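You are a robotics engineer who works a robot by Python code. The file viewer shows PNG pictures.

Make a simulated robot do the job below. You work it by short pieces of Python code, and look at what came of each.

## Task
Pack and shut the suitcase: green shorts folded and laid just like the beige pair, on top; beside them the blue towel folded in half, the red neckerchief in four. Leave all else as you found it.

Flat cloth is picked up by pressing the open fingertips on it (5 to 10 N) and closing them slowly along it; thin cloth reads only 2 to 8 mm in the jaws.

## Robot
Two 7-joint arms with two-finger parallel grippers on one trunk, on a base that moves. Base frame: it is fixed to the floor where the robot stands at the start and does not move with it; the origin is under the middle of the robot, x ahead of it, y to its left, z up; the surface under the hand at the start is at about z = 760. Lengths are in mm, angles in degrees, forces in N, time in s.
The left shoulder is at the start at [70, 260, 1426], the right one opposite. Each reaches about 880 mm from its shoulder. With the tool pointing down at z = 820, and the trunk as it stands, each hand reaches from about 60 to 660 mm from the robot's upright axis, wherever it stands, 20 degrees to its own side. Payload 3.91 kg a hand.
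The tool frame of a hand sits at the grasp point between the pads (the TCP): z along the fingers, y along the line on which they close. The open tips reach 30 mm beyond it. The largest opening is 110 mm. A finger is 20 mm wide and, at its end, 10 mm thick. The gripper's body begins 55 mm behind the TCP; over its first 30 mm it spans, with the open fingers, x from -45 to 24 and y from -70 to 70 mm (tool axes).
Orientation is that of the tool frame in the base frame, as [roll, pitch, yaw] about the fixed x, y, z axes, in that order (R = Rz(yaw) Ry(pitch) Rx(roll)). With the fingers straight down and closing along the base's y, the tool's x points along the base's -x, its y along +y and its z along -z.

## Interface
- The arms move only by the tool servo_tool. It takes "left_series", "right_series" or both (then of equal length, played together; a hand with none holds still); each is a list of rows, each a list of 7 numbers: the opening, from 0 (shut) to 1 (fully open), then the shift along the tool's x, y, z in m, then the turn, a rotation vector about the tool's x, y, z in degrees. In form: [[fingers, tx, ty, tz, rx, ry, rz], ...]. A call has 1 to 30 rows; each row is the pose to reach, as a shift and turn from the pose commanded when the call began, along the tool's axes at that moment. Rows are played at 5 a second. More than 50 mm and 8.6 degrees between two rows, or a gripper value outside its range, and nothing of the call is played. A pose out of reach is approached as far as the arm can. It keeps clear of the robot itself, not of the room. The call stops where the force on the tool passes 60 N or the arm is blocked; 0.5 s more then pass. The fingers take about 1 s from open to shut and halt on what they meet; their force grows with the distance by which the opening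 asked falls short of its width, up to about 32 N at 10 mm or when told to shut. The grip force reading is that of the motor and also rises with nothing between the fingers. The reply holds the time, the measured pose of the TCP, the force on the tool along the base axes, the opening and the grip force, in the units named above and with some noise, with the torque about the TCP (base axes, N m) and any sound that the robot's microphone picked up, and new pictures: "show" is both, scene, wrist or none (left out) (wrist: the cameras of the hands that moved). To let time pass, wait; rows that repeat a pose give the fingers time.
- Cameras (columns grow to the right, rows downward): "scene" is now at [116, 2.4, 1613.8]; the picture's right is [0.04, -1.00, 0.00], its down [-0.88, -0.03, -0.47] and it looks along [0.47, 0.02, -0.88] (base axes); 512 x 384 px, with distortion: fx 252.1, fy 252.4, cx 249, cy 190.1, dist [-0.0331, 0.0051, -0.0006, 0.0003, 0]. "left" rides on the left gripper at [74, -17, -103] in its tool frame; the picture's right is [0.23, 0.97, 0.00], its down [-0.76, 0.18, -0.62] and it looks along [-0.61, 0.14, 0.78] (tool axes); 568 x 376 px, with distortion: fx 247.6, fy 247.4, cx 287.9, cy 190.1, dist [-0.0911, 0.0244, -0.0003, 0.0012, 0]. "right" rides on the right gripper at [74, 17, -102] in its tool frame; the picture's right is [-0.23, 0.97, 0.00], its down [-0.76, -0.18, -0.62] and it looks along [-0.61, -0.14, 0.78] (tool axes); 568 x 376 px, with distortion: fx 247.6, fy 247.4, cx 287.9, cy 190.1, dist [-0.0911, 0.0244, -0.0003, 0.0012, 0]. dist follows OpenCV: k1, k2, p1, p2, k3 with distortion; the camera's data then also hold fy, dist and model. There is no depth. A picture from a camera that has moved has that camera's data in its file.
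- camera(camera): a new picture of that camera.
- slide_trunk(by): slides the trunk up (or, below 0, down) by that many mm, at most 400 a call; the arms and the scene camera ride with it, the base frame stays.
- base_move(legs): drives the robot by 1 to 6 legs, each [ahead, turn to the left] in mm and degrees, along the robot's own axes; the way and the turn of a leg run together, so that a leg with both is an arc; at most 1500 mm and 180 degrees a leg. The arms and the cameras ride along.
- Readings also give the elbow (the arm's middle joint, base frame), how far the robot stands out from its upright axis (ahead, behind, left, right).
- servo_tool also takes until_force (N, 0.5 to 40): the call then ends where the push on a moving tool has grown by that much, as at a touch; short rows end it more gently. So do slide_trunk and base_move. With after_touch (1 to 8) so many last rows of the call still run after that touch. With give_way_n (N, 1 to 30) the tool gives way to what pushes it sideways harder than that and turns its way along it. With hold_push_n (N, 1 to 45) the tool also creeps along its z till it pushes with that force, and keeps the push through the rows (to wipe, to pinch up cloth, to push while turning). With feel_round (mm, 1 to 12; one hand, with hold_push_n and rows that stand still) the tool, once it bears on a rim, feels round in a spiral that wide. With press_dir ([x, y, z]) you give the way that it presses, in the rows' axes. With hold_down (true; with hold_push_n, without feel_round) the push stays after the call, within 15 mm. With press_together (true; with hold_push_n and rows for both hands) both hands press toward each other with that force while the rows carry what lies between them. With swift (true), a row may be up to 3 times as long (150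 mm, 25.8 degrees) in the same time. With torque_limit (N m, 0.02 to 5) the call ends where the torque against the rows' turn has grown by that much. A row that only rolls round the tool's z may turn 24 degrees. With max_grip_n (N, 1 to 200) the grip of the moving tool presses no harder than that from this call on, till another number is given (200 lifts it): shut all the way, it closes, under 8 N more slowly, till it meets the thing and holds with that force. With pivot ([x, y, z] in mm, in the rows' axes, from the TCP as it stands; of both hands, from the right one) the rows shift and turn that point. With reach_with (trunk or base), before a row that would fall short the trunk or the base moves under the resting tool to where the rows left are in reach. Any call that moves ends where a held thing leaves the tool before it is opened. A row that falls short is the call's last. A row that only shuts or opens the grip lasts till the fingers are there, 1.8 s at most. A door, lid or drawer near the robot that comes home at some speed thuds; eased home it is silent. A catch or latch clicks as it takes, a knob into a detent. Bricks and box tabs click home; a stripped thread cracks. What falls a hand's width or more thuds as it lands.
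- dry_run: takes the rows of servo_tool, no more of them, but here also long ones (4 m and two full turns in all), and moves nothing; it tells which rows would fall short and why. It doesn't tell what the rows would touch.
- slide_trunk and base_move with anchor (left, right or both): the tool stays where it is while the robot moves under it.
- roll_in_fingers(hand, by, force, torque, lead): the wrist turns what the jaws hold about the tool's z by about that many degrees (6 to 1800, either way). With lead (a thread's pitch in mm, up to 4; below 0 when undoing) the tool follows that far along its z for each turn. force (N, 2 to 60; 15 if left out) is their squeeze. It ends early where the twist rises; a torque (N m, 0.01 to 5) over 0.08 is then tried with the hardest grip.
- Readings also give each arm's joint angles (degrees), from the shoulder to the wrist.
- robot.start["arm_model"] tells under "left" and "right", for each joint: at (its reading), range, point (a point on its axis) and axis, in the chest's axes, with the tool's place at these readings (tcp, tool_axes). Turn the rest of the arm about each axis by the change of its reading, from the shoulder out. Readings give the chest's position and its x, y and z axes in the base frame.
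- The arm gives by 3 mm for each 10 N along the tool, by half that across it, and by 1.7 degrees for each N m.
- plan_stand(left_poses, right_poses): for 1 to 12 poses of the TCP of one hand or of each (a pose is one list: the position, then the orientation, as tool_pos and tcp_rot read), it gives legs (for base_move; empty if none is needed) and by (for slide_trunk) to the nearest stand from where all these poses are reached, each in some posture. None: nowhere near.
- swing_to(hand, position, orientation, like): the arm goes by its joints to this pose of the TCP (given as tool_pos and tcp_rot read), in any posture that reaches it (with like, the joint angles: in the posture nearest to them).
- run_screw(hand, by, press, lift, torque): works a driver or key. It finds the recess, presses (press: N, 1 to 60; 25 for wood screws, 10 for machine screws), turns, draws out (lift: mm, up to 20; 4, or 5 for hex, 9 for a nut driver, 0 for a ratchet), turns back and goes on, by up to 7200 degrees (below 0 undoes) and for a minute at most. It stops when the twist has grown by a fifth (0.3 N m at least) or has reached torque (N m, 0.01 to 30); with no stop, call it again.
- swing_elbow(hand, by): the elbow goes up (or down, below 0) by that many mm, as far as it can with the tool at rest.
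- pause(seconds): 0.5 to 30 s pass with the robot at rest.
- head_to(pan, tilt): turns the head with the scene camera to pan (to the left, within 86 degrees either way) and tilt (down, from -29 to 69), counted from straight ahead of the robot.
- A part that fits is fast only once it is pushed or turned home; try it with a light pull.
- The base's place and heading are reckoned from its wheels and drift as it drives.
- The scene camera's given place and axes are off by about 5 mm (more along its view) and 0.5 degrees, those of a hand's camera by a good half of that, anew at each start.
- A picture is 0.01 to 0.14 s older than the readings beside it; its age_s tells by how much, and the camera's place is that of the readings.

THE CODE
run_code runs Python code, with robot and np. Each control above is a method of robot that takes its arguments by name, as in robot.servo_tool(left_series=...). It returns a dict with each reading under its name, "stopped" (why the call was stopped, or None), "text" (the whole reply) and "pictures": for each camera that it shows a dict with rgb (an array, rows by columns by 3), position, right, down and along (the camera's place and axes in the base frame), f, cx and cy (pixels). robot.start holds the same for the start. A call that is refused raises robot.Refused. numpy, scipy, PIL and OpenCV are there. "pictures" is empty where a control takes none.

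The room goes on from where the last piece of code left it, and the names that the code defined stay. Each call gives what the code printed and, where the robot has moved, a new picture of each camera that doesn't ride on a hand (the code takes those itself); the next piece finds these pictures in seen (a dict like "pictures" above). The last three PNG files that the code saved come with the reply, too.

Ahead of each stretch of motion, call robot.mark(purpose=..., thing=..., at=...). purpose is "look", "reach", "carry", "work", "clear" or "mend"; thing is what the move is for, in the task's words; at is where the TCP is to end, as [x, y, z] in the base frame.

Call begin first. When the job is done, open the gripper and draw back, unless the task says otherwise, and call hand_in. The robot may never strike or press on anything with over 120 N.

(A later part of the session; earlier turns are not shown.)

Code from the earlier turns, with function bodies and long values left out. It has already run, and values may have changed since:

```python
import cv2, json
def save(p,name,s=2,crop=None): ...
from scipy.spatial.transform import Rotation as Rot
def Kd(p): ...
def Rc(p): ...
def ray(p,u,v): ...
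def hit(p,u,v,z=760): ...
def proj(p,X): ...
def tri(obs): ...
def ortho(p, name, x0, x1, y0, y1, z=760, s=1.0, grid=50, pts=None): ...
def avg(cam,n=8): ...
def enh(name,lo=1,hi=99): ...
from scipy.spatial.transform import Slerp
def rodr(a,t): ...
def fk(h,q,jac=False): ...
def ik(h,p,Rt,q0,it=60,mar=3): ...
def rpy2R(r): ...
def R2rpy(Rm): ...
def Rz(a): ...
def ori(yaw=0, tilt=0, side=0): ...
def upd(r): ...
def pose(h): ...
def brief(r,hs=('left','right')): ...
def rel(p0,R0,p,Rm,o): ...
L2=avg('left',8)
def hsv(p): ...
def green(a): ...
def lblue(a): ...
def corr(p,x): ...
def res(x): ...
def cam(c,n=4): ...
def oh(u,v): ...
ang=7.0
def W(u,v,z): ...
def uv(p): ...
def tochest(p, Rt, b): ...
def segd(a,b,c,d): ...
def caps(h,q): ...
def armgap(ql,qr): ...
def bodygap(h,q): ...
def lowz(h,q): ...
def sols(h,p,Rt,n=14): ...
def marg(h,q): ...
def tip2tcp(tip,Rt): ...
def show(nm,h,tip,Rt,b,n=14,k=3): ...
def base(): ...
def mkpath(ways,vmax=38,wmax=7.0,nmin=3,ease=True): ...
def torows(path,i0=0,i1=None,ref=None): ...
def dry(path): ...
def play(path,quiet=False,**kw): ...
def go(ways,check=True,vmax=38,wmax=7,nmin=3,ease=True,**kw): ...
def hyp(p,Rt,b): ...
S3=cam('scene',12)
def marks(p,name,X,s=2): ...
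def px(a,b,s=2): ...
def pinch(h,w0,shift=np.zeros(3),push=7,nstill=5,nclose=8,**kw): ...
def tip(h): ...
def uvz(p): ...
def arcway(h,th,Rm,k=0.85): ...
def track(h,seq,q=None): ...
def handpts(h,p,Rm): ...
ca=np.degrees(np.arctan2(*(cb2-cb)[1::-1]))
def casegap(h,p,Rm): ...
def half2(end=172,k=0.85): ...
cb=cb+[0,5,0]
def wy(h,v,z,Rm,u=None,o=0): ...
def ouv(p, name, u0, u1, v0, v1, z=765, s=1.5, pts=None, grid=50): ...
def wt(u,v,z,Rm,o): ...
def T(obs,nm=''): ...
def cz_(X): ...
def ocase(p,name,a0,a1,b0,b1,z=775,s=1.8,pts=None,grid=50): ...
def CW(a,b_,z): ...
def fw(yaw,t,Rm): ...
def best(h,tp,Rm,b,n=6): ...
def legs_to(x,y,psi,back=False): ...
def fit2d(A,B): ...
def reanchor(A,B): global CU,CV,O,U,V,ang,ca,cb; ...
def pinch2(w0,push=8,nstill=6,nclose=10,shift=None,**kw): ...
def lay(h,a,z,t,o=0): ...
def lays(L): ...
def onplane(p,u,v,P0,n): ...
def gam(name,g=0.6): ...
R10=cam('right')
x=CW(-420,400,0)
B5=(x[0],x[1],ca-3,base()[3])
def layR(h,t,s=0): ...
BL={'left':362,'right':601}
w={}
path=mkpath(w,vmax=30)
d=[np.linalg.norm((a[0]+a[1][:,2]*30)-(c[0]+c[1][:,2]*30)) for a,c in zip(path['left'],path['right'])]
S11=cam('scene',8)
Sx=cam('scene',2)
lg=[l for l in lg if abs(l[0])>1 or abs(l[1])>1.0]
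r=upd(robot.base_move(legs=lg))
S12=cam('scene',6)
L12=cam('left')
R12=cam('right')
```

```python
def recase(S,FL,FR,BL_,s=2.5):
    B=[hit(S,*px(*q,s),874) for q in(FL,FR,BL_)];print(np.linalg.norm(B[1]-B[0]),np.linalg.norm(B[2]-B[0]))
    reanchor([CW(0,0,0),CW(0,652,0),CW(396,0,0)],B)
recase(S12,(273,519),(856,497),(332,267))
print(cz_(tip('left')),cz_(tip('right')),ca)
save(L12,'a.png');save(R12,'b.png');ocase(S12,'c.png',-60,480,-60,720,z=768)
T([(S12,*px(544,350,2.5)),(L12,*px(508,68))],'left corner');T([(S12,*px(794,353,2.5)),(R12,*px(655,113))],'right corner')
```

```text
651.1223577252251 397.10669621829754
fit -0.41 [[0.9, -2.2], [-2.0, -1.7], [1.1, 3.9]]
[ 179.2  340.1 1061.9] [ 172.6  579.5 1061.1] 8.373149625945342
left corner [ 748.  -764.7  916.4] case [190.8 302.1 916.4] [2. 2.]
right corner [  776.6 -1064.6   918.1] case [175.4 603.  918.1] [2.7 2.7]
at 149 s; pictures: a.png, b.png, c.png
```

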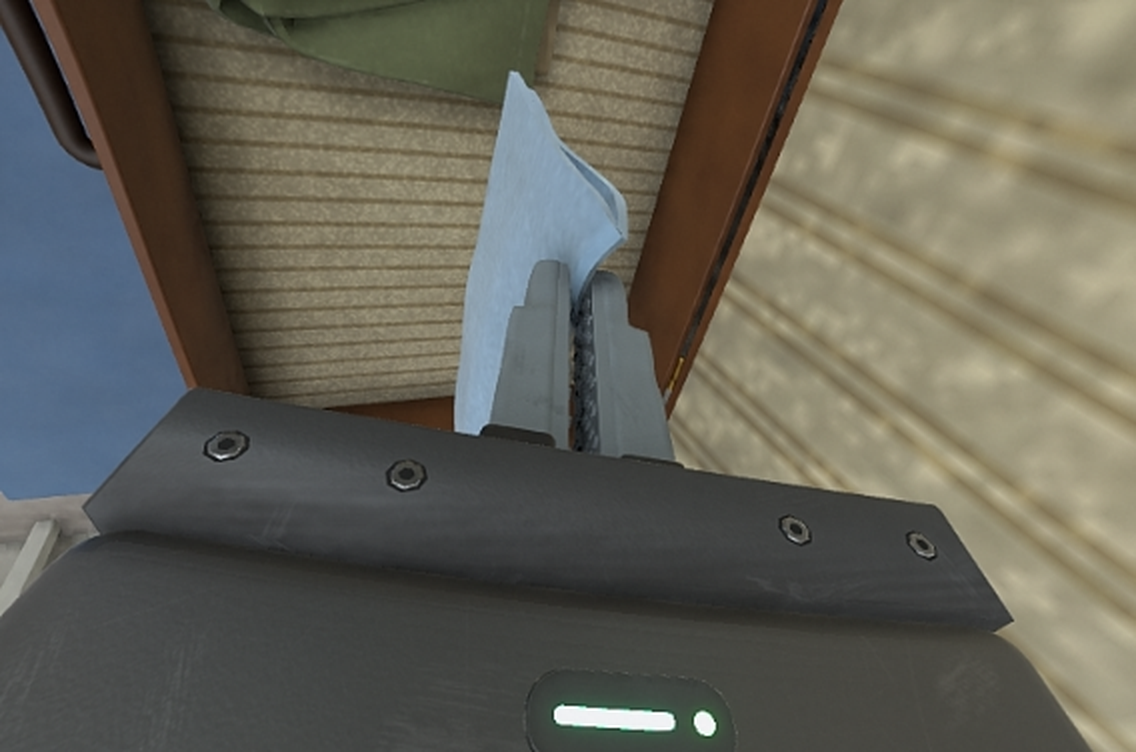

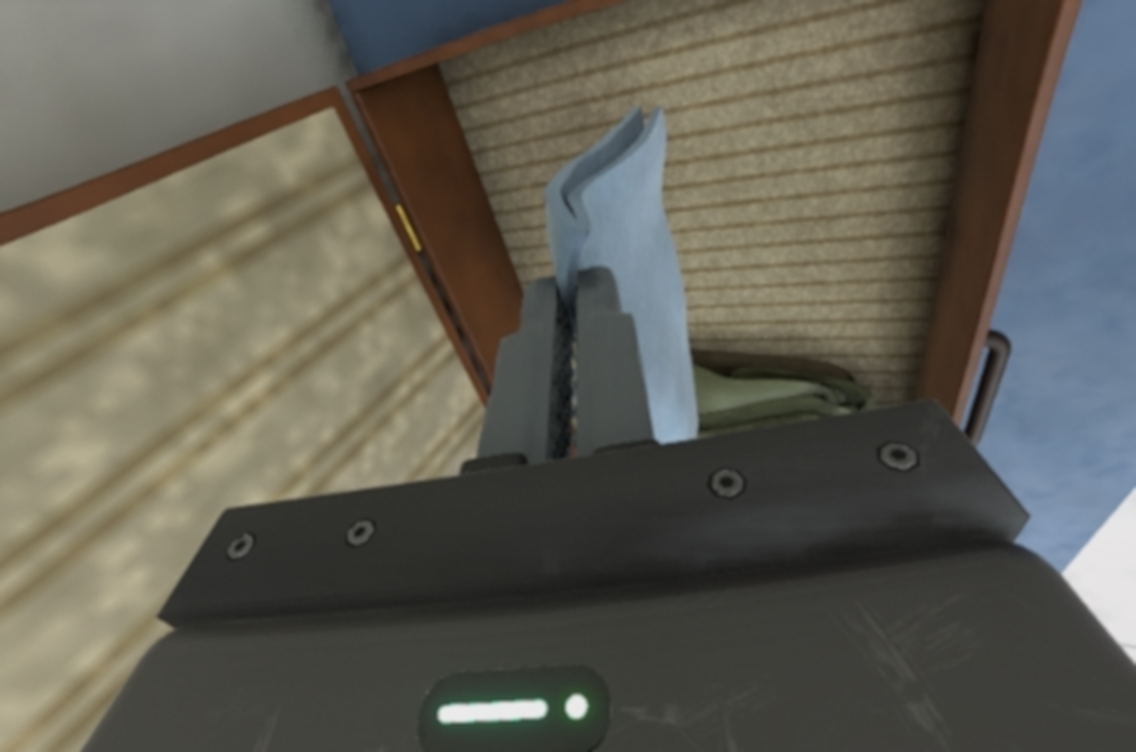

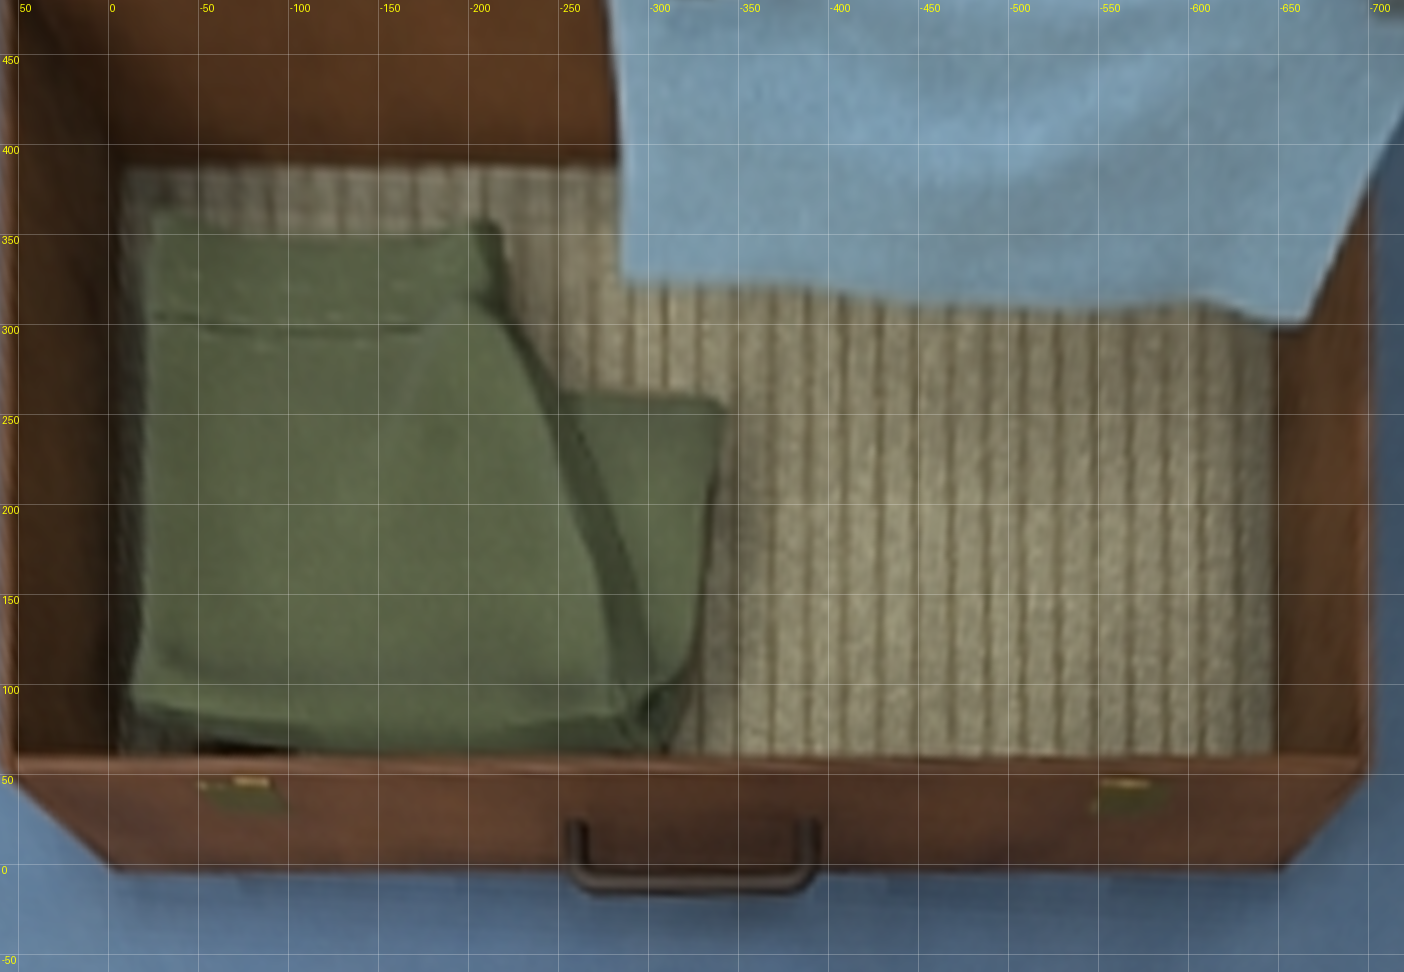

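```python
BL={'left':365,'right':604}
La=[(300,975,30),(358,940,36),(371,914,38),(370,906,38),(335,902,35)]
w=lays(La);t=dry(mkpath(w,vmax=22));print(t)
if 'every row' not in t:
    r=upd(robot.slide_trunk(by=-85));brief(r)
    w=lays([(290,965,30)]+La[1:]);t=dry(mkpath(w,vmax=22));print(t)
if 'every row' in t:
    r=go(w,vmax=18)
    save(cam('scene'),'a.png',5,(150,20,380,240));save(cam('left'),'b.png');save(cam('right'),'c.png')
```

```text
every row is in reach
t 153.8 stopped None base [132.3, -912.2, 2.7] chest z 1311.3
  left [882.7, -808.1, 926.4] [145.1, 0.0, 98.4] F [1.2, 0.2, 0.3] open 4.1 32.0 q [79.9, -6.1, -114.2, 36.6, -46.7, -16.2, 52.1] elb [557.0, -699.0, 1233.0]
  right [917.7, -1045.1, 926.8] [-144.7, 0.0, -81.7] F [0.6, 1.3, 0.2] open 4.1 32.2 q [82.7, 8.8, -120.2, 46.8, -34.2, -7.5, 40.1] elb [588.0, -1181.0, 1248.0]
  # left joints allow a turn about the tool's z of: [250.0, -260.0]
  # right joints allow a turn about the tool's z of: [310.0, -230.0]
  rows 20 err {'left': [-0.1, 0.3, -0.2], 'right': [0.1, -0.2, 0.2]}
at 155 s; pictures: scene, a.png, b.png, c.png
```

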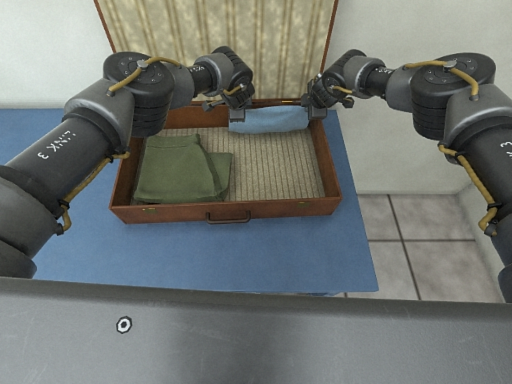

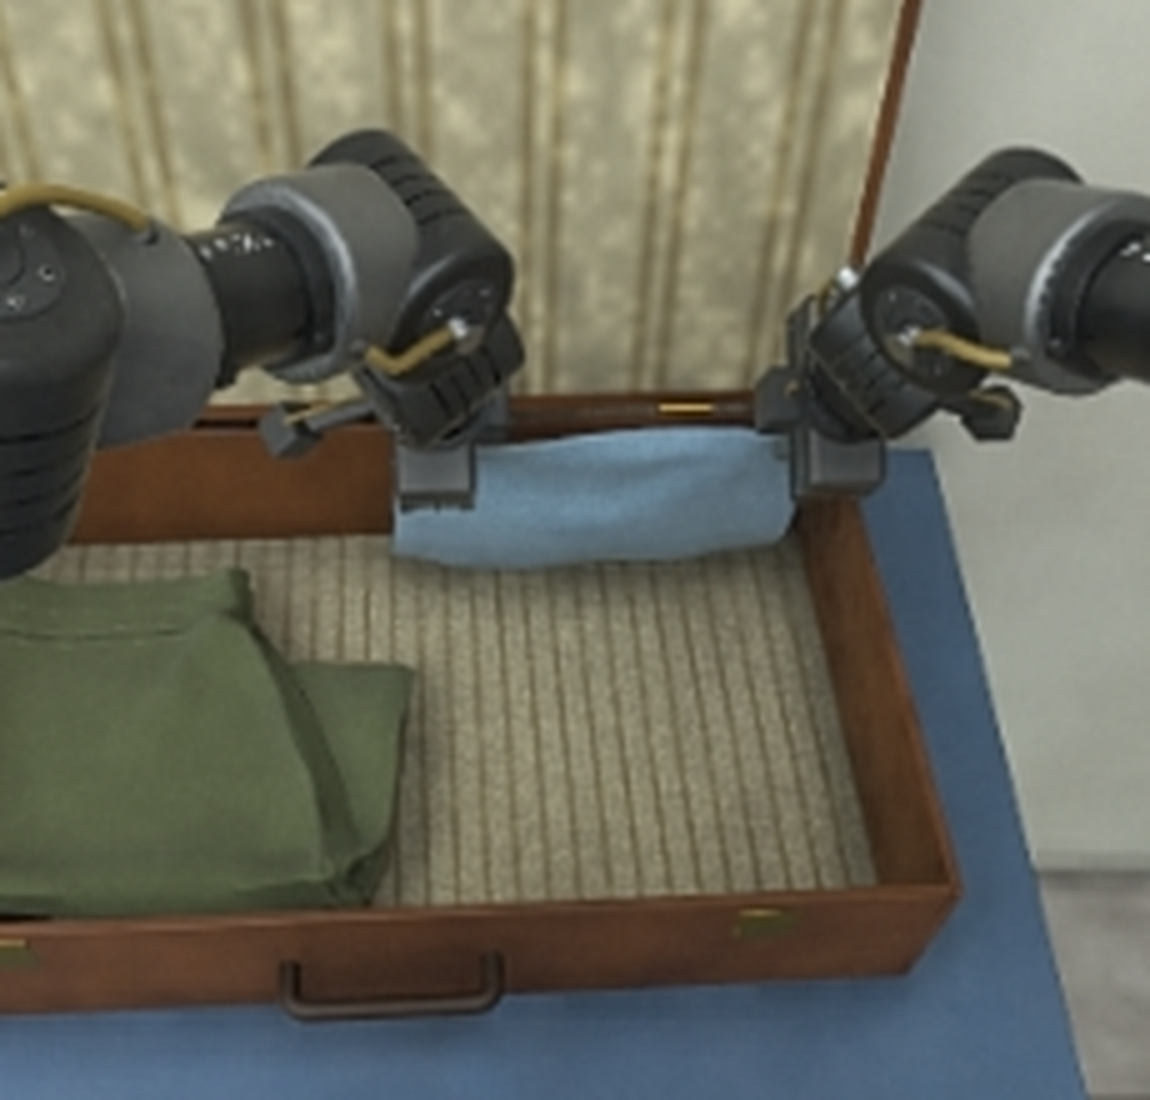

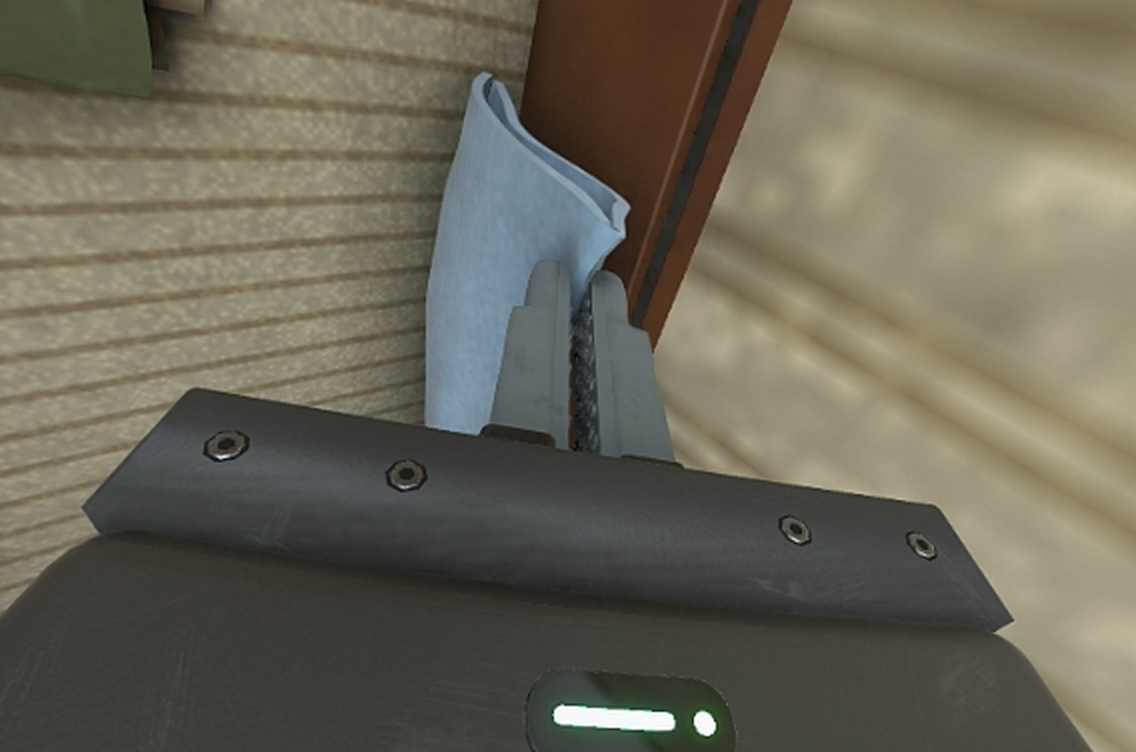

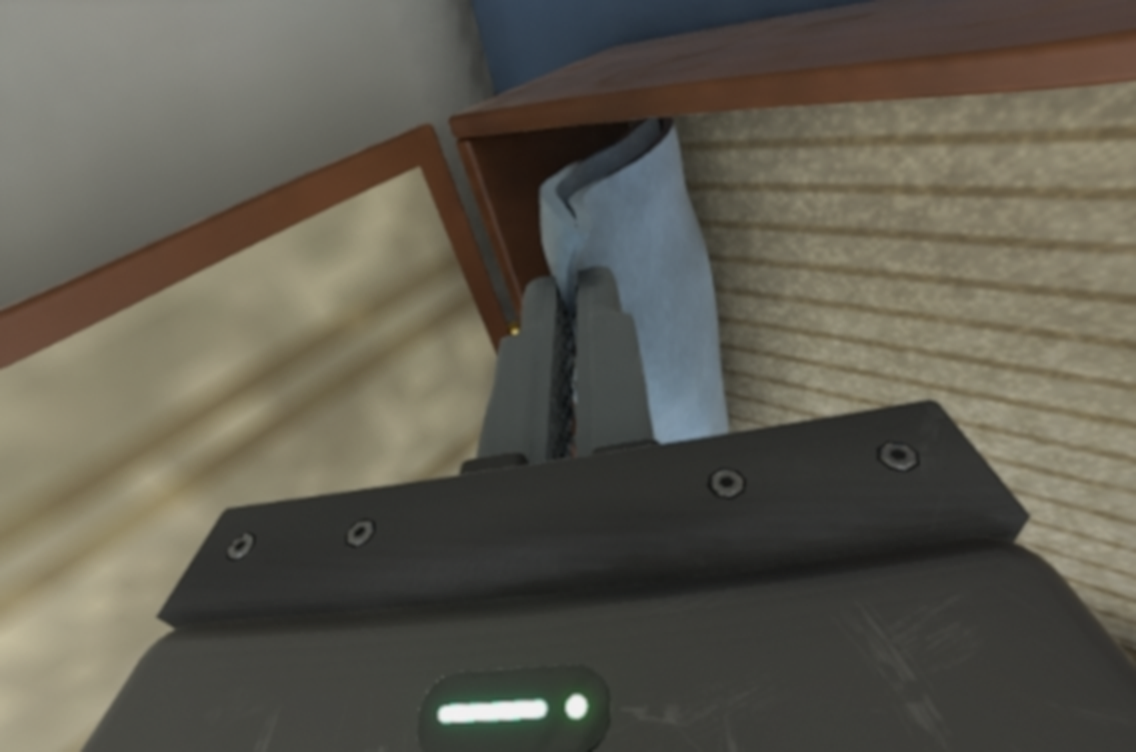

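```python
w=lays([(298,876,31),(264,838,27),(243,801,25)])
X=handpts('right',*w['right'][-1][:2]);c=np.array([cz_(x) for x in X]);print(c[(c[:,1]>635)][:,2].min())
r=go(w,vmax=16)
save(cam('scene'),'a.png',5,(150,20,380,240));save(cam('left'),'b.png');save(cam('right'),'c.png')
```

```text
890.6
t 157.6 stopped None base [132.3, -912.2, 2.7] chest z 1311.4
  left [795.9, -821.2, 828.4] [154.9, -0.1, 98.3] F [0.4, 0.5, 0.3] open 4.1 32.1 q [71.7, -3.8, -112.2, 44.8, -48.8, -20.1, 55.7] elb [545.0, -684.0, 1182.0]
  right [830.2, -1057.4, 828.9] [-155.2, -0.2, -81.8] F [0.3, 0.7, 0.5] open 4.1 32.1 q [76.3, 11.7, -121.5, 55.3, -36.3, -10.6, 43.6] elb [577.0, -1201.0, 1206.0]
  # left joints allow a turn about the tool's z of: [250.0, -250.0]
  # right joints allow a turn about the tool's z of: [300.0, -230.0]
  rows 11 err {'left': [-0.4, -0.0, 0.2], 'right': [-0.9, 0.2, 0.7]}
at 158 s; pictures: scene, a.png, b.png, c.png
```

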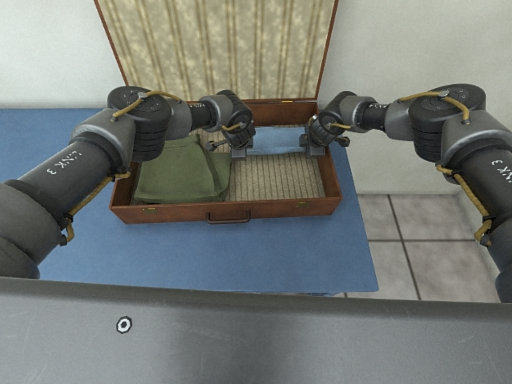

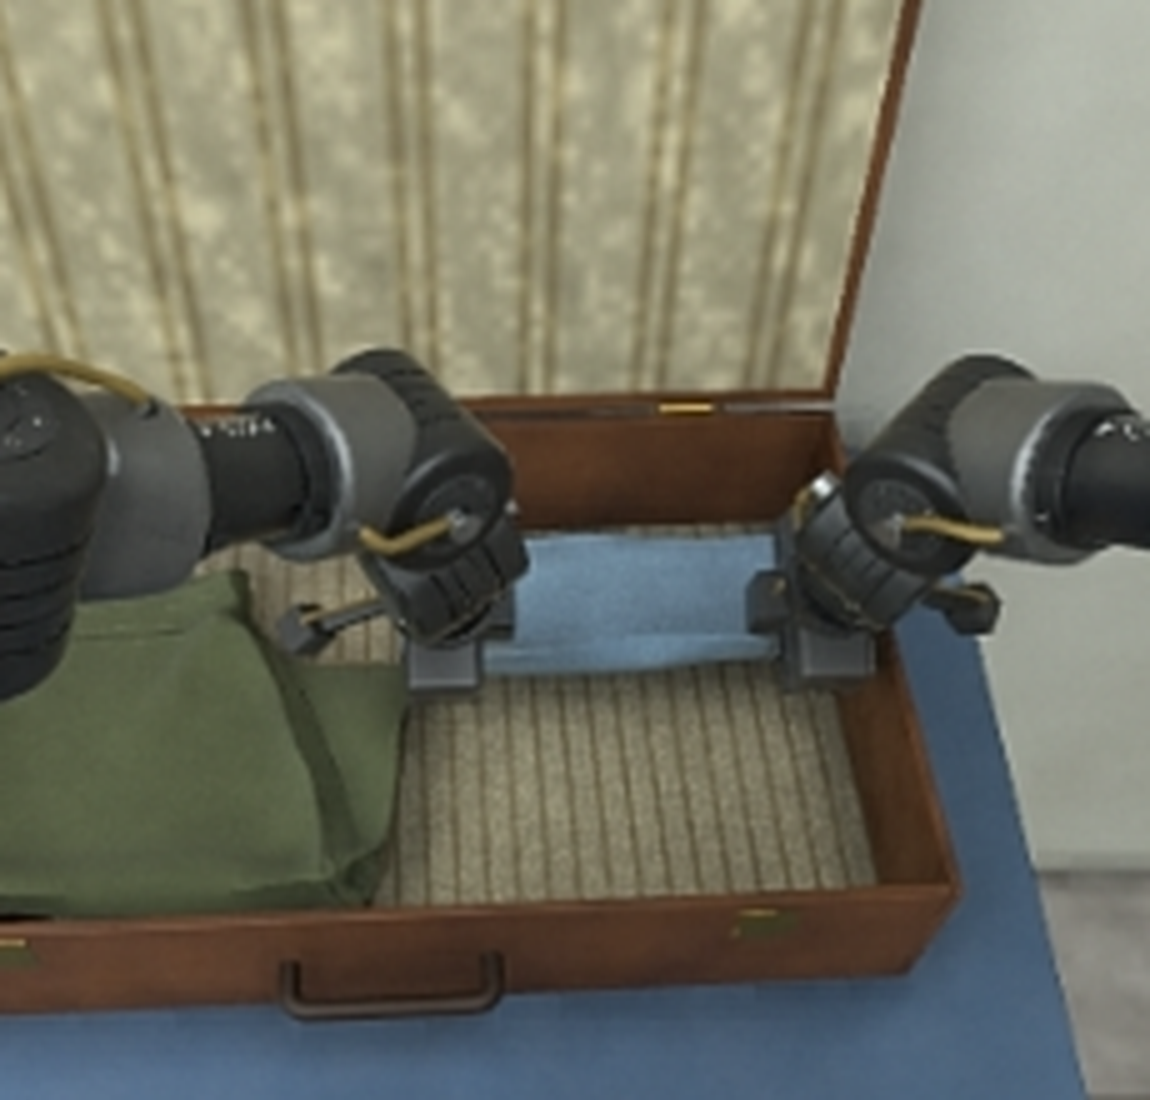

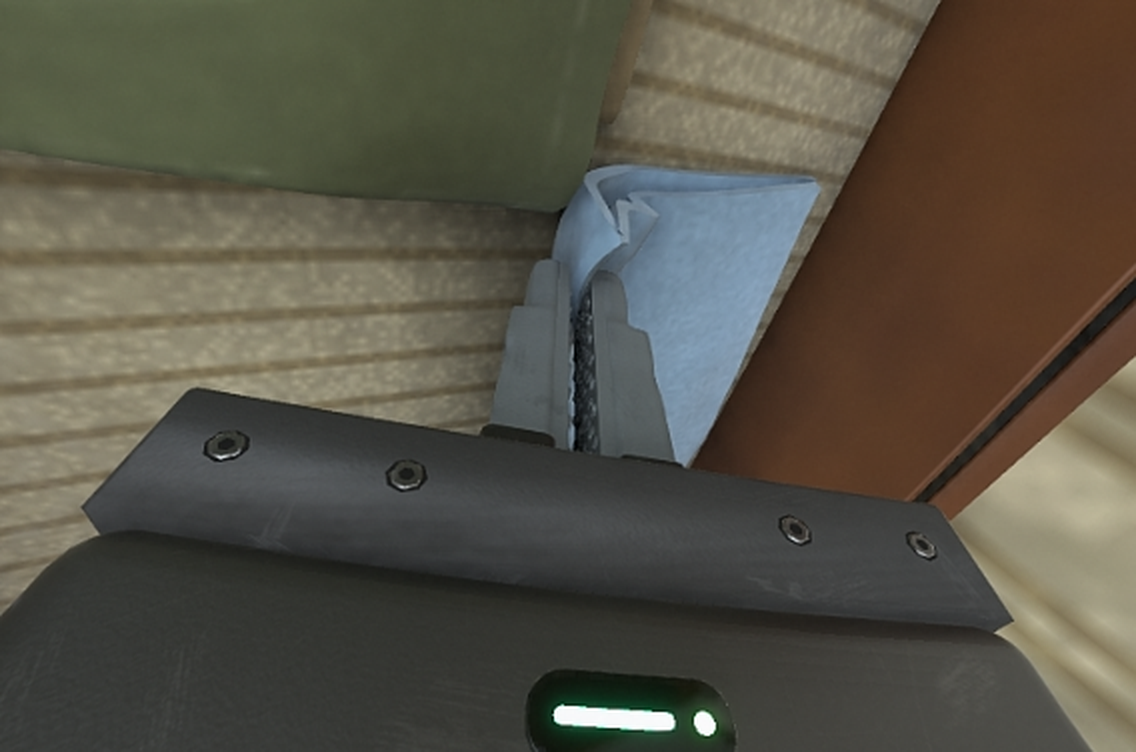

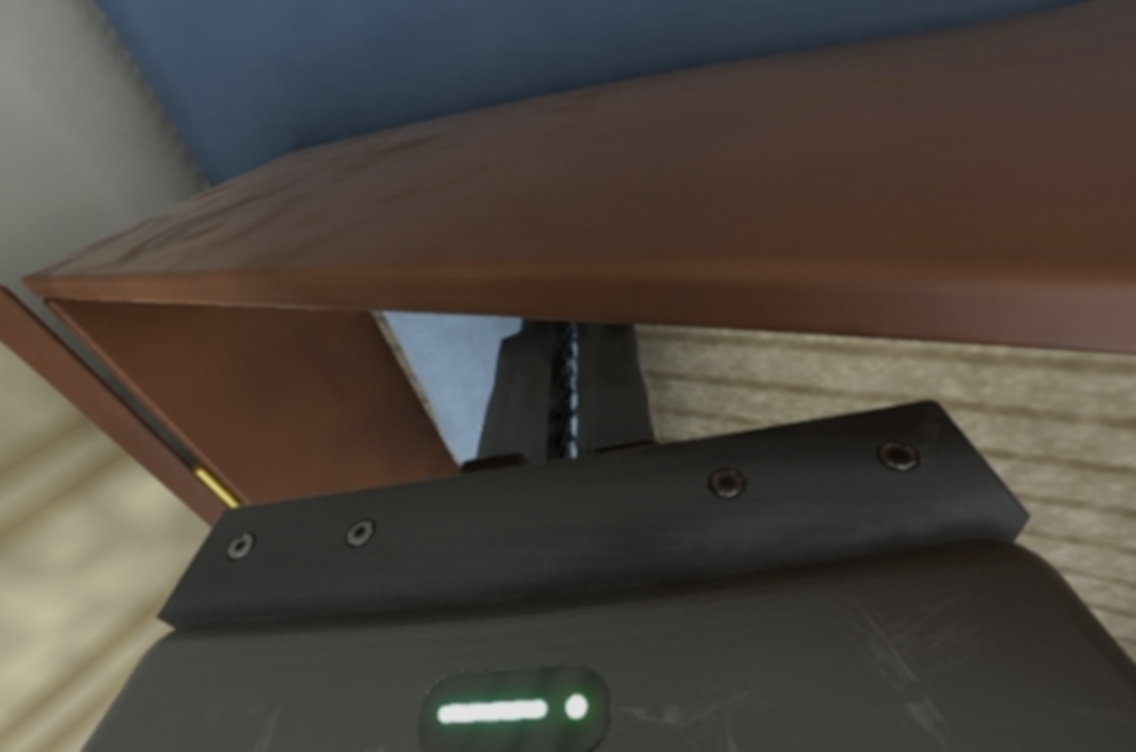

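```python
L=[(242,800,25,14),(240,800,25,30),(238,801,25,38),(234,810,25,40),(226,830,25,40),(212,862,23,42),(194,896,20,44),(172,926,17,46),(150,946,14,48),(136,954,12,50)]
path=lays(L);print(dry(path))
robot.mark(purpose='clear',thing='blue towel',at=list(map(float,path['left'][-1][0])))
r=play(path)
S13=cam('scene');save(S13,'a.png',5,(150,20,380,240));L13=cam('left');save(L13,'b.png');ocase(L13,'c.png',-60,480,200,720,z=773)
```

```text
every row is in reach
t 160.1 stopped None base [132.3, -912.2, 2.7] chest z 1310.5
  left [697.3, -835.8, 983.1] [168.0, 0.0, 98.2] F [0.3, 0.2, -0.1] open 50.2 0.1 q [92.2, 3.9, -108.3, 83.8, -71.2, -7.8, 85.7] elb [569.0, -633.0, 1315.1]
  right [732.2, -1073.0, 982.9] [-168.1, 0.2, -81.3] F [0.1, 0.8, 0.8] open 50.2 0.1 q [96.7, 22.8, -117.0, 91.7, -59.9, -5.0, 62.7] elb [578.0, -1271.0, 1339.0]
  # left joints allow a turn about the tool's z of: [270.0, -90.0]
  # right joints allow a turn about the tool's z of: [120.0, -240.0]
  rows 10 err {'left': [0.5, 0.0, -0.2], 'right': [0.6, -0.7, -0.4]}
at 160 s; pictures: scene, a.png, b.png, c.png
```

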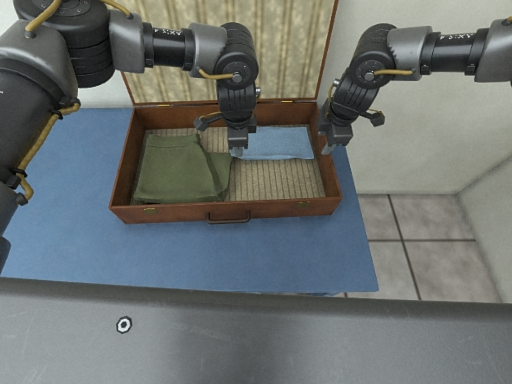

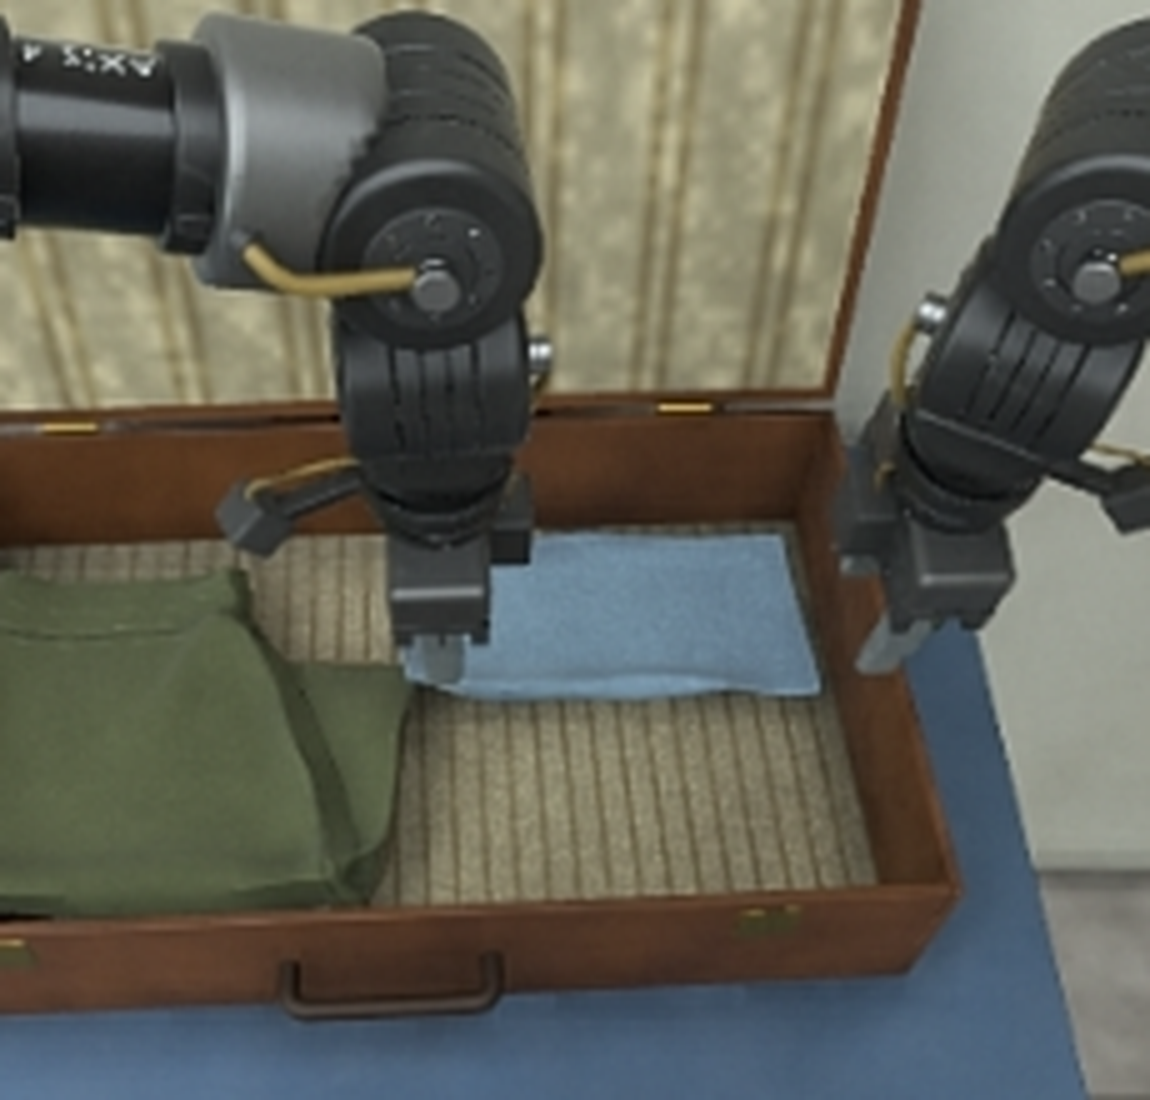

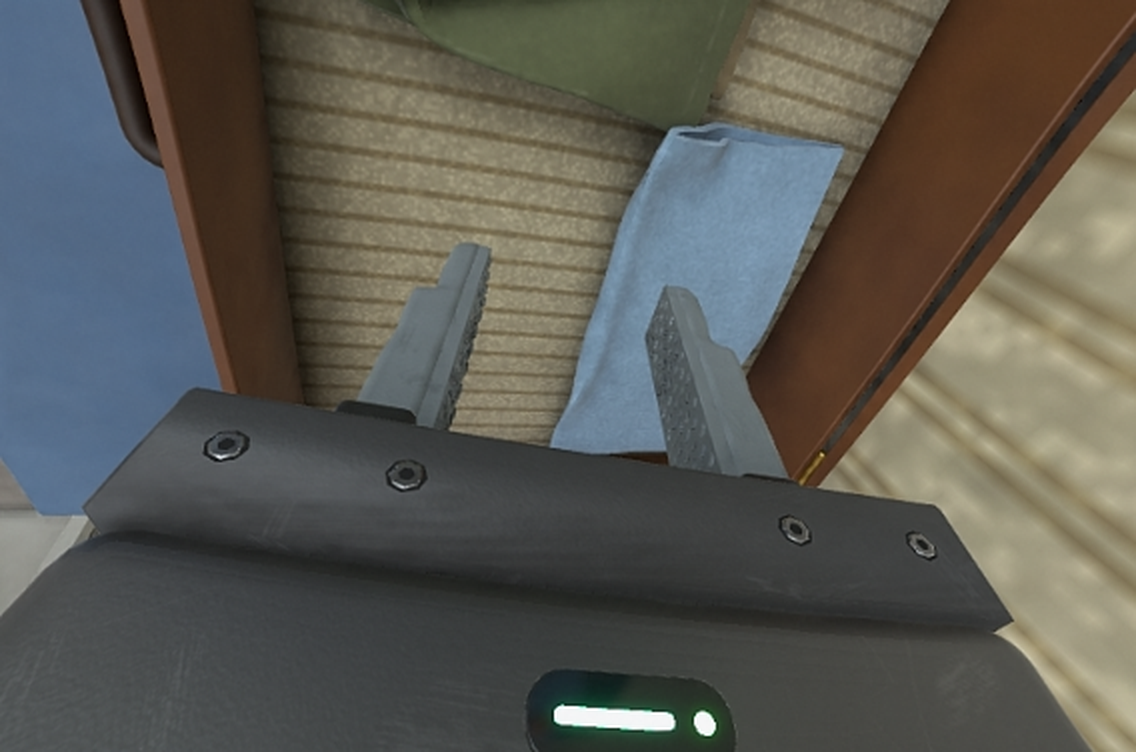

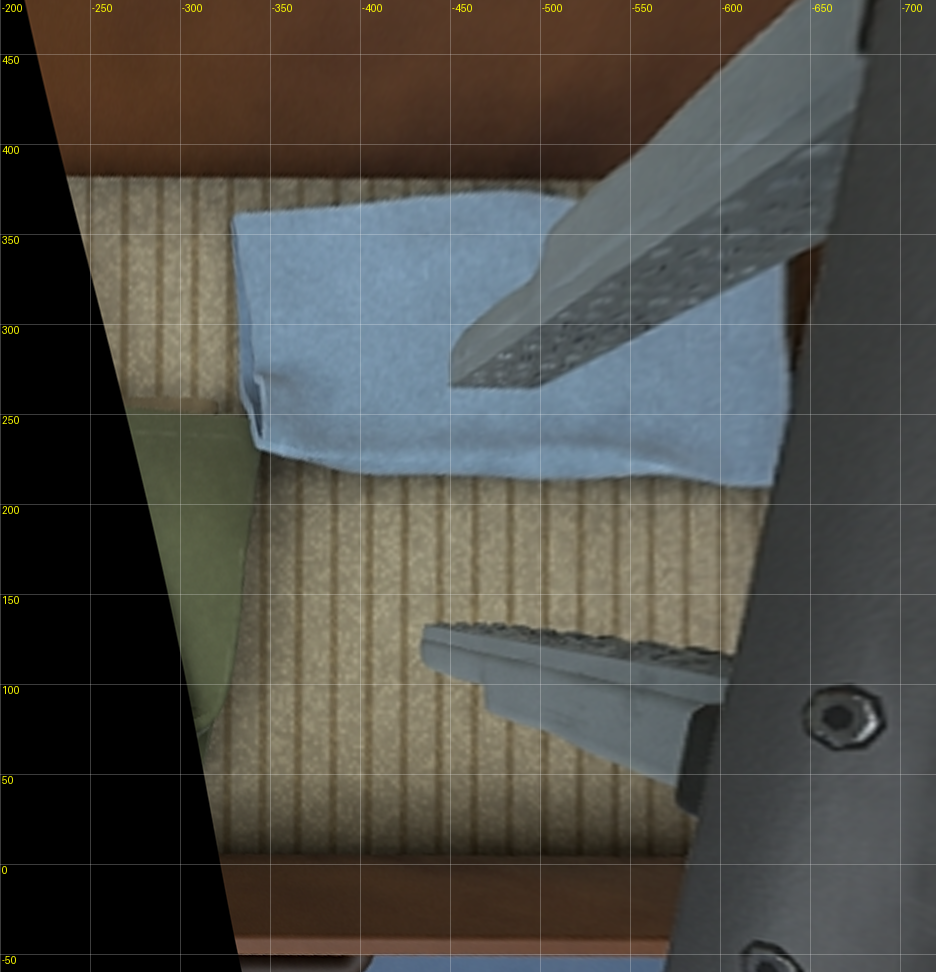

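```python
save(L2,'a.png',6,(250,135,490,250));gam('a.png',0.8)
save(R10,'b.png',3)
def redbox(p,m=12):
    a=p['rgb'].astype(int);k=(a[...,0]-a[...,1]>45)&(a[...,1]-a[...,2]<14);k=cv2.morphologyEx(k.astype(np.uint8),cv2.MORPH_OPEN,np.ones((2,2)));ys,xs=np.nonzero(k)
    return (max(0,xs.min()-m),max(0,ys.min()-m),min(a.shape[1],xs.max()+m),min(a.shape[0],ys.max()+m))
def zoom(p,name,W_=1300,box=None):
    bx=box or redbox(p);s=min(W_/(bx[2]-bx[0]),1000/(bx[3]-bx[1]));s=max(1,int(s));save(p,name,s,bx);gam(name,0.85);print(name,'box',tuple(map(int,bx)),'scale',s);return bx,s
zoom(R10,'b.png');zoom(S3,'c.png',box=(50,160,155,225))
```

```text
b.png box (57, 0, 230, 170) scale 5
c.png box (50, 160, 155, 225) scale 12
at 160 s; pictures: a.png, b.png, c.png
```

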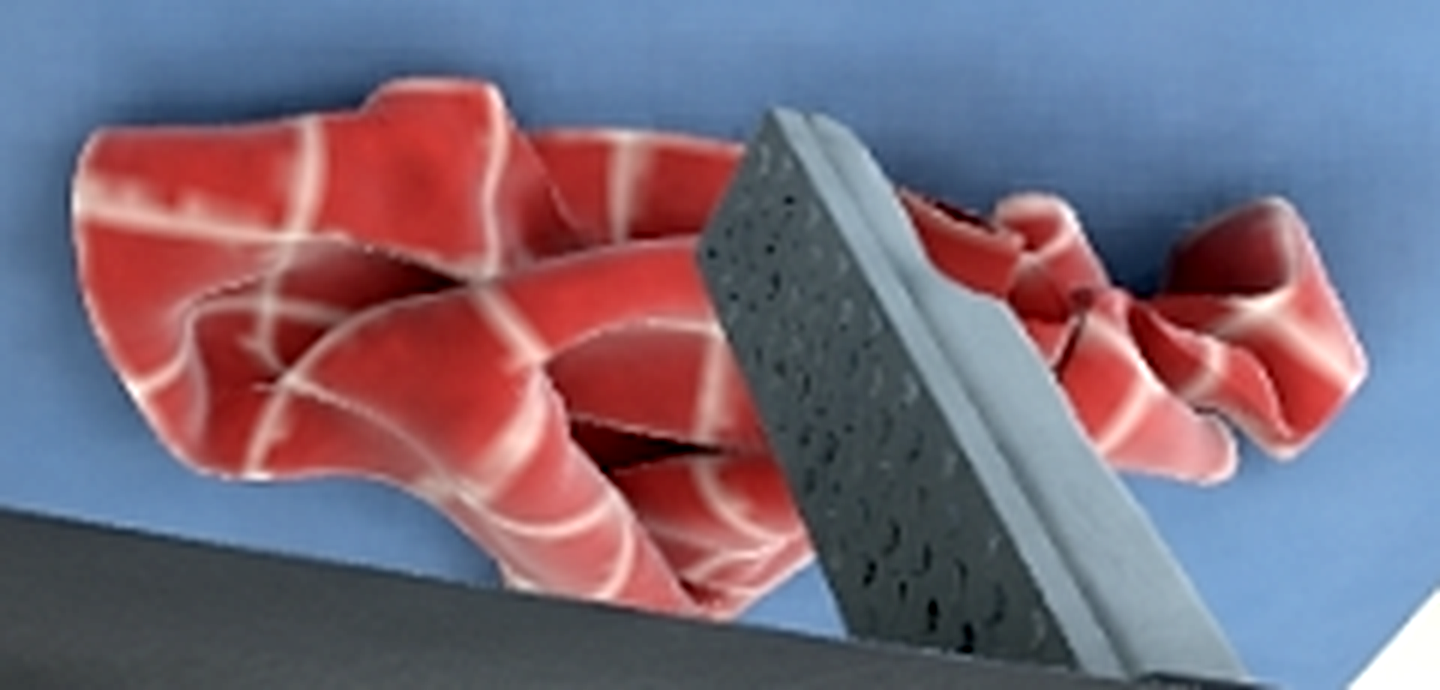

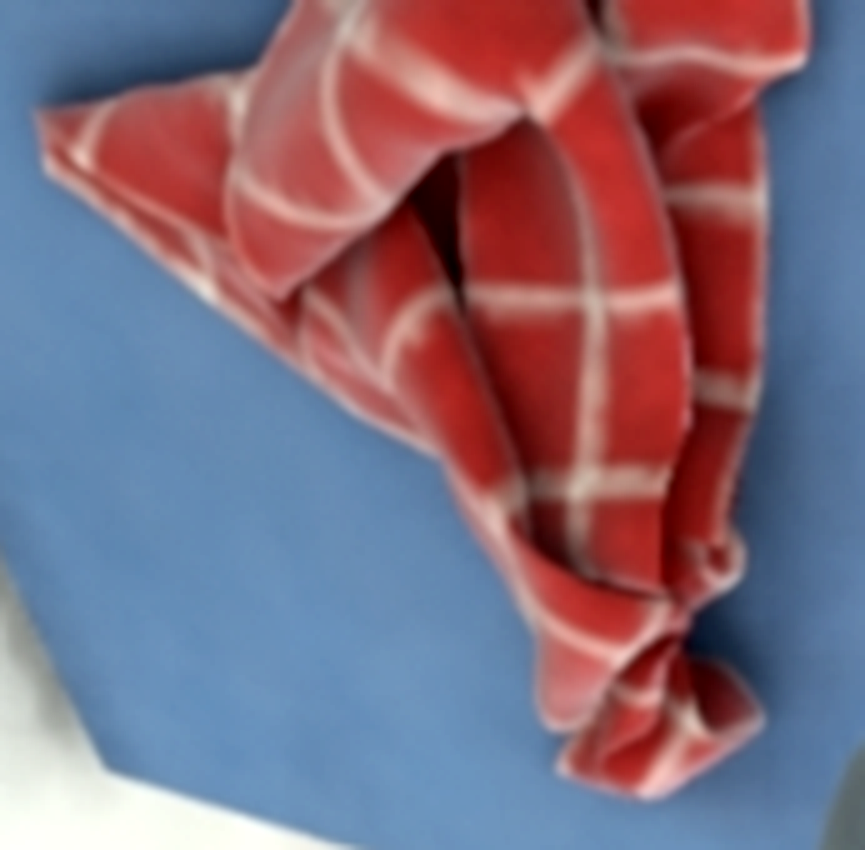

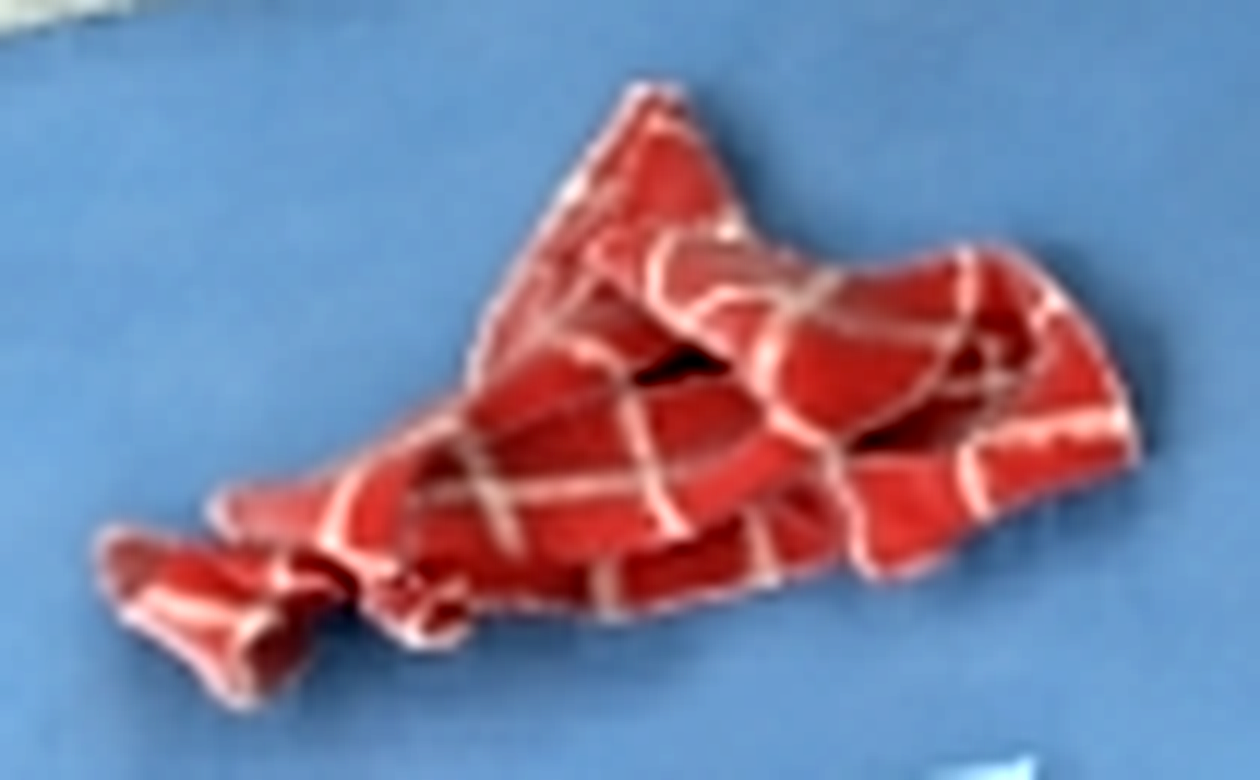

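```python
x=W(-490,400,0);B6=(x[0],x[1],ang+6);lg=legs_to(*B6);print(B6,lg,np.linalg.norm(np.array([-490,400])-[-244,741]))
robot.mark(purpose='reach',thing='red neckerchief',at=list(map(float,W(335,548,795))))
r=upd(robot.base_move(legs=lg));brief(r)
S14=cam('scene',8);save(S14,'a.png',2.5);ouv(S14,'b.png',-300,480,100,900,z=763,s=1.4)
```

```text
(np.float64(36.702638668226164), np.float64(237.57549060944578), np.float64(11.337937009344966)) [[0, 92.05288951371142], [1153.7428371607728, 0], [0, -83.41495250436648]] 420.47235343123333
t 173.9 stopped None base [20.9, 204.5, 13.4] chest z 1310.6
  left [565.3, 383.7, 983.5] [168.1, 0.1, 108.9] F [0.3, 0.0, 0.4] open 50.2 0.1 q [92.1, 3.9, -108.2, 83.5, -71.3, -7.8, 85.4] elb [401.0, 559.0, 1315.0]
  right [643.3, 156.3, 983.6] [-168.1, 0.2, -70.6] F [0.1, 0.7, 0.1] open 50.2 0.2 q [96.7, 23.0, -116.7, 91.7, -60.0, -5.1, 62.5] elb [529.0, -68.0, 1339.0]
at 174 s; pictures: scene, a.png, b.png
```

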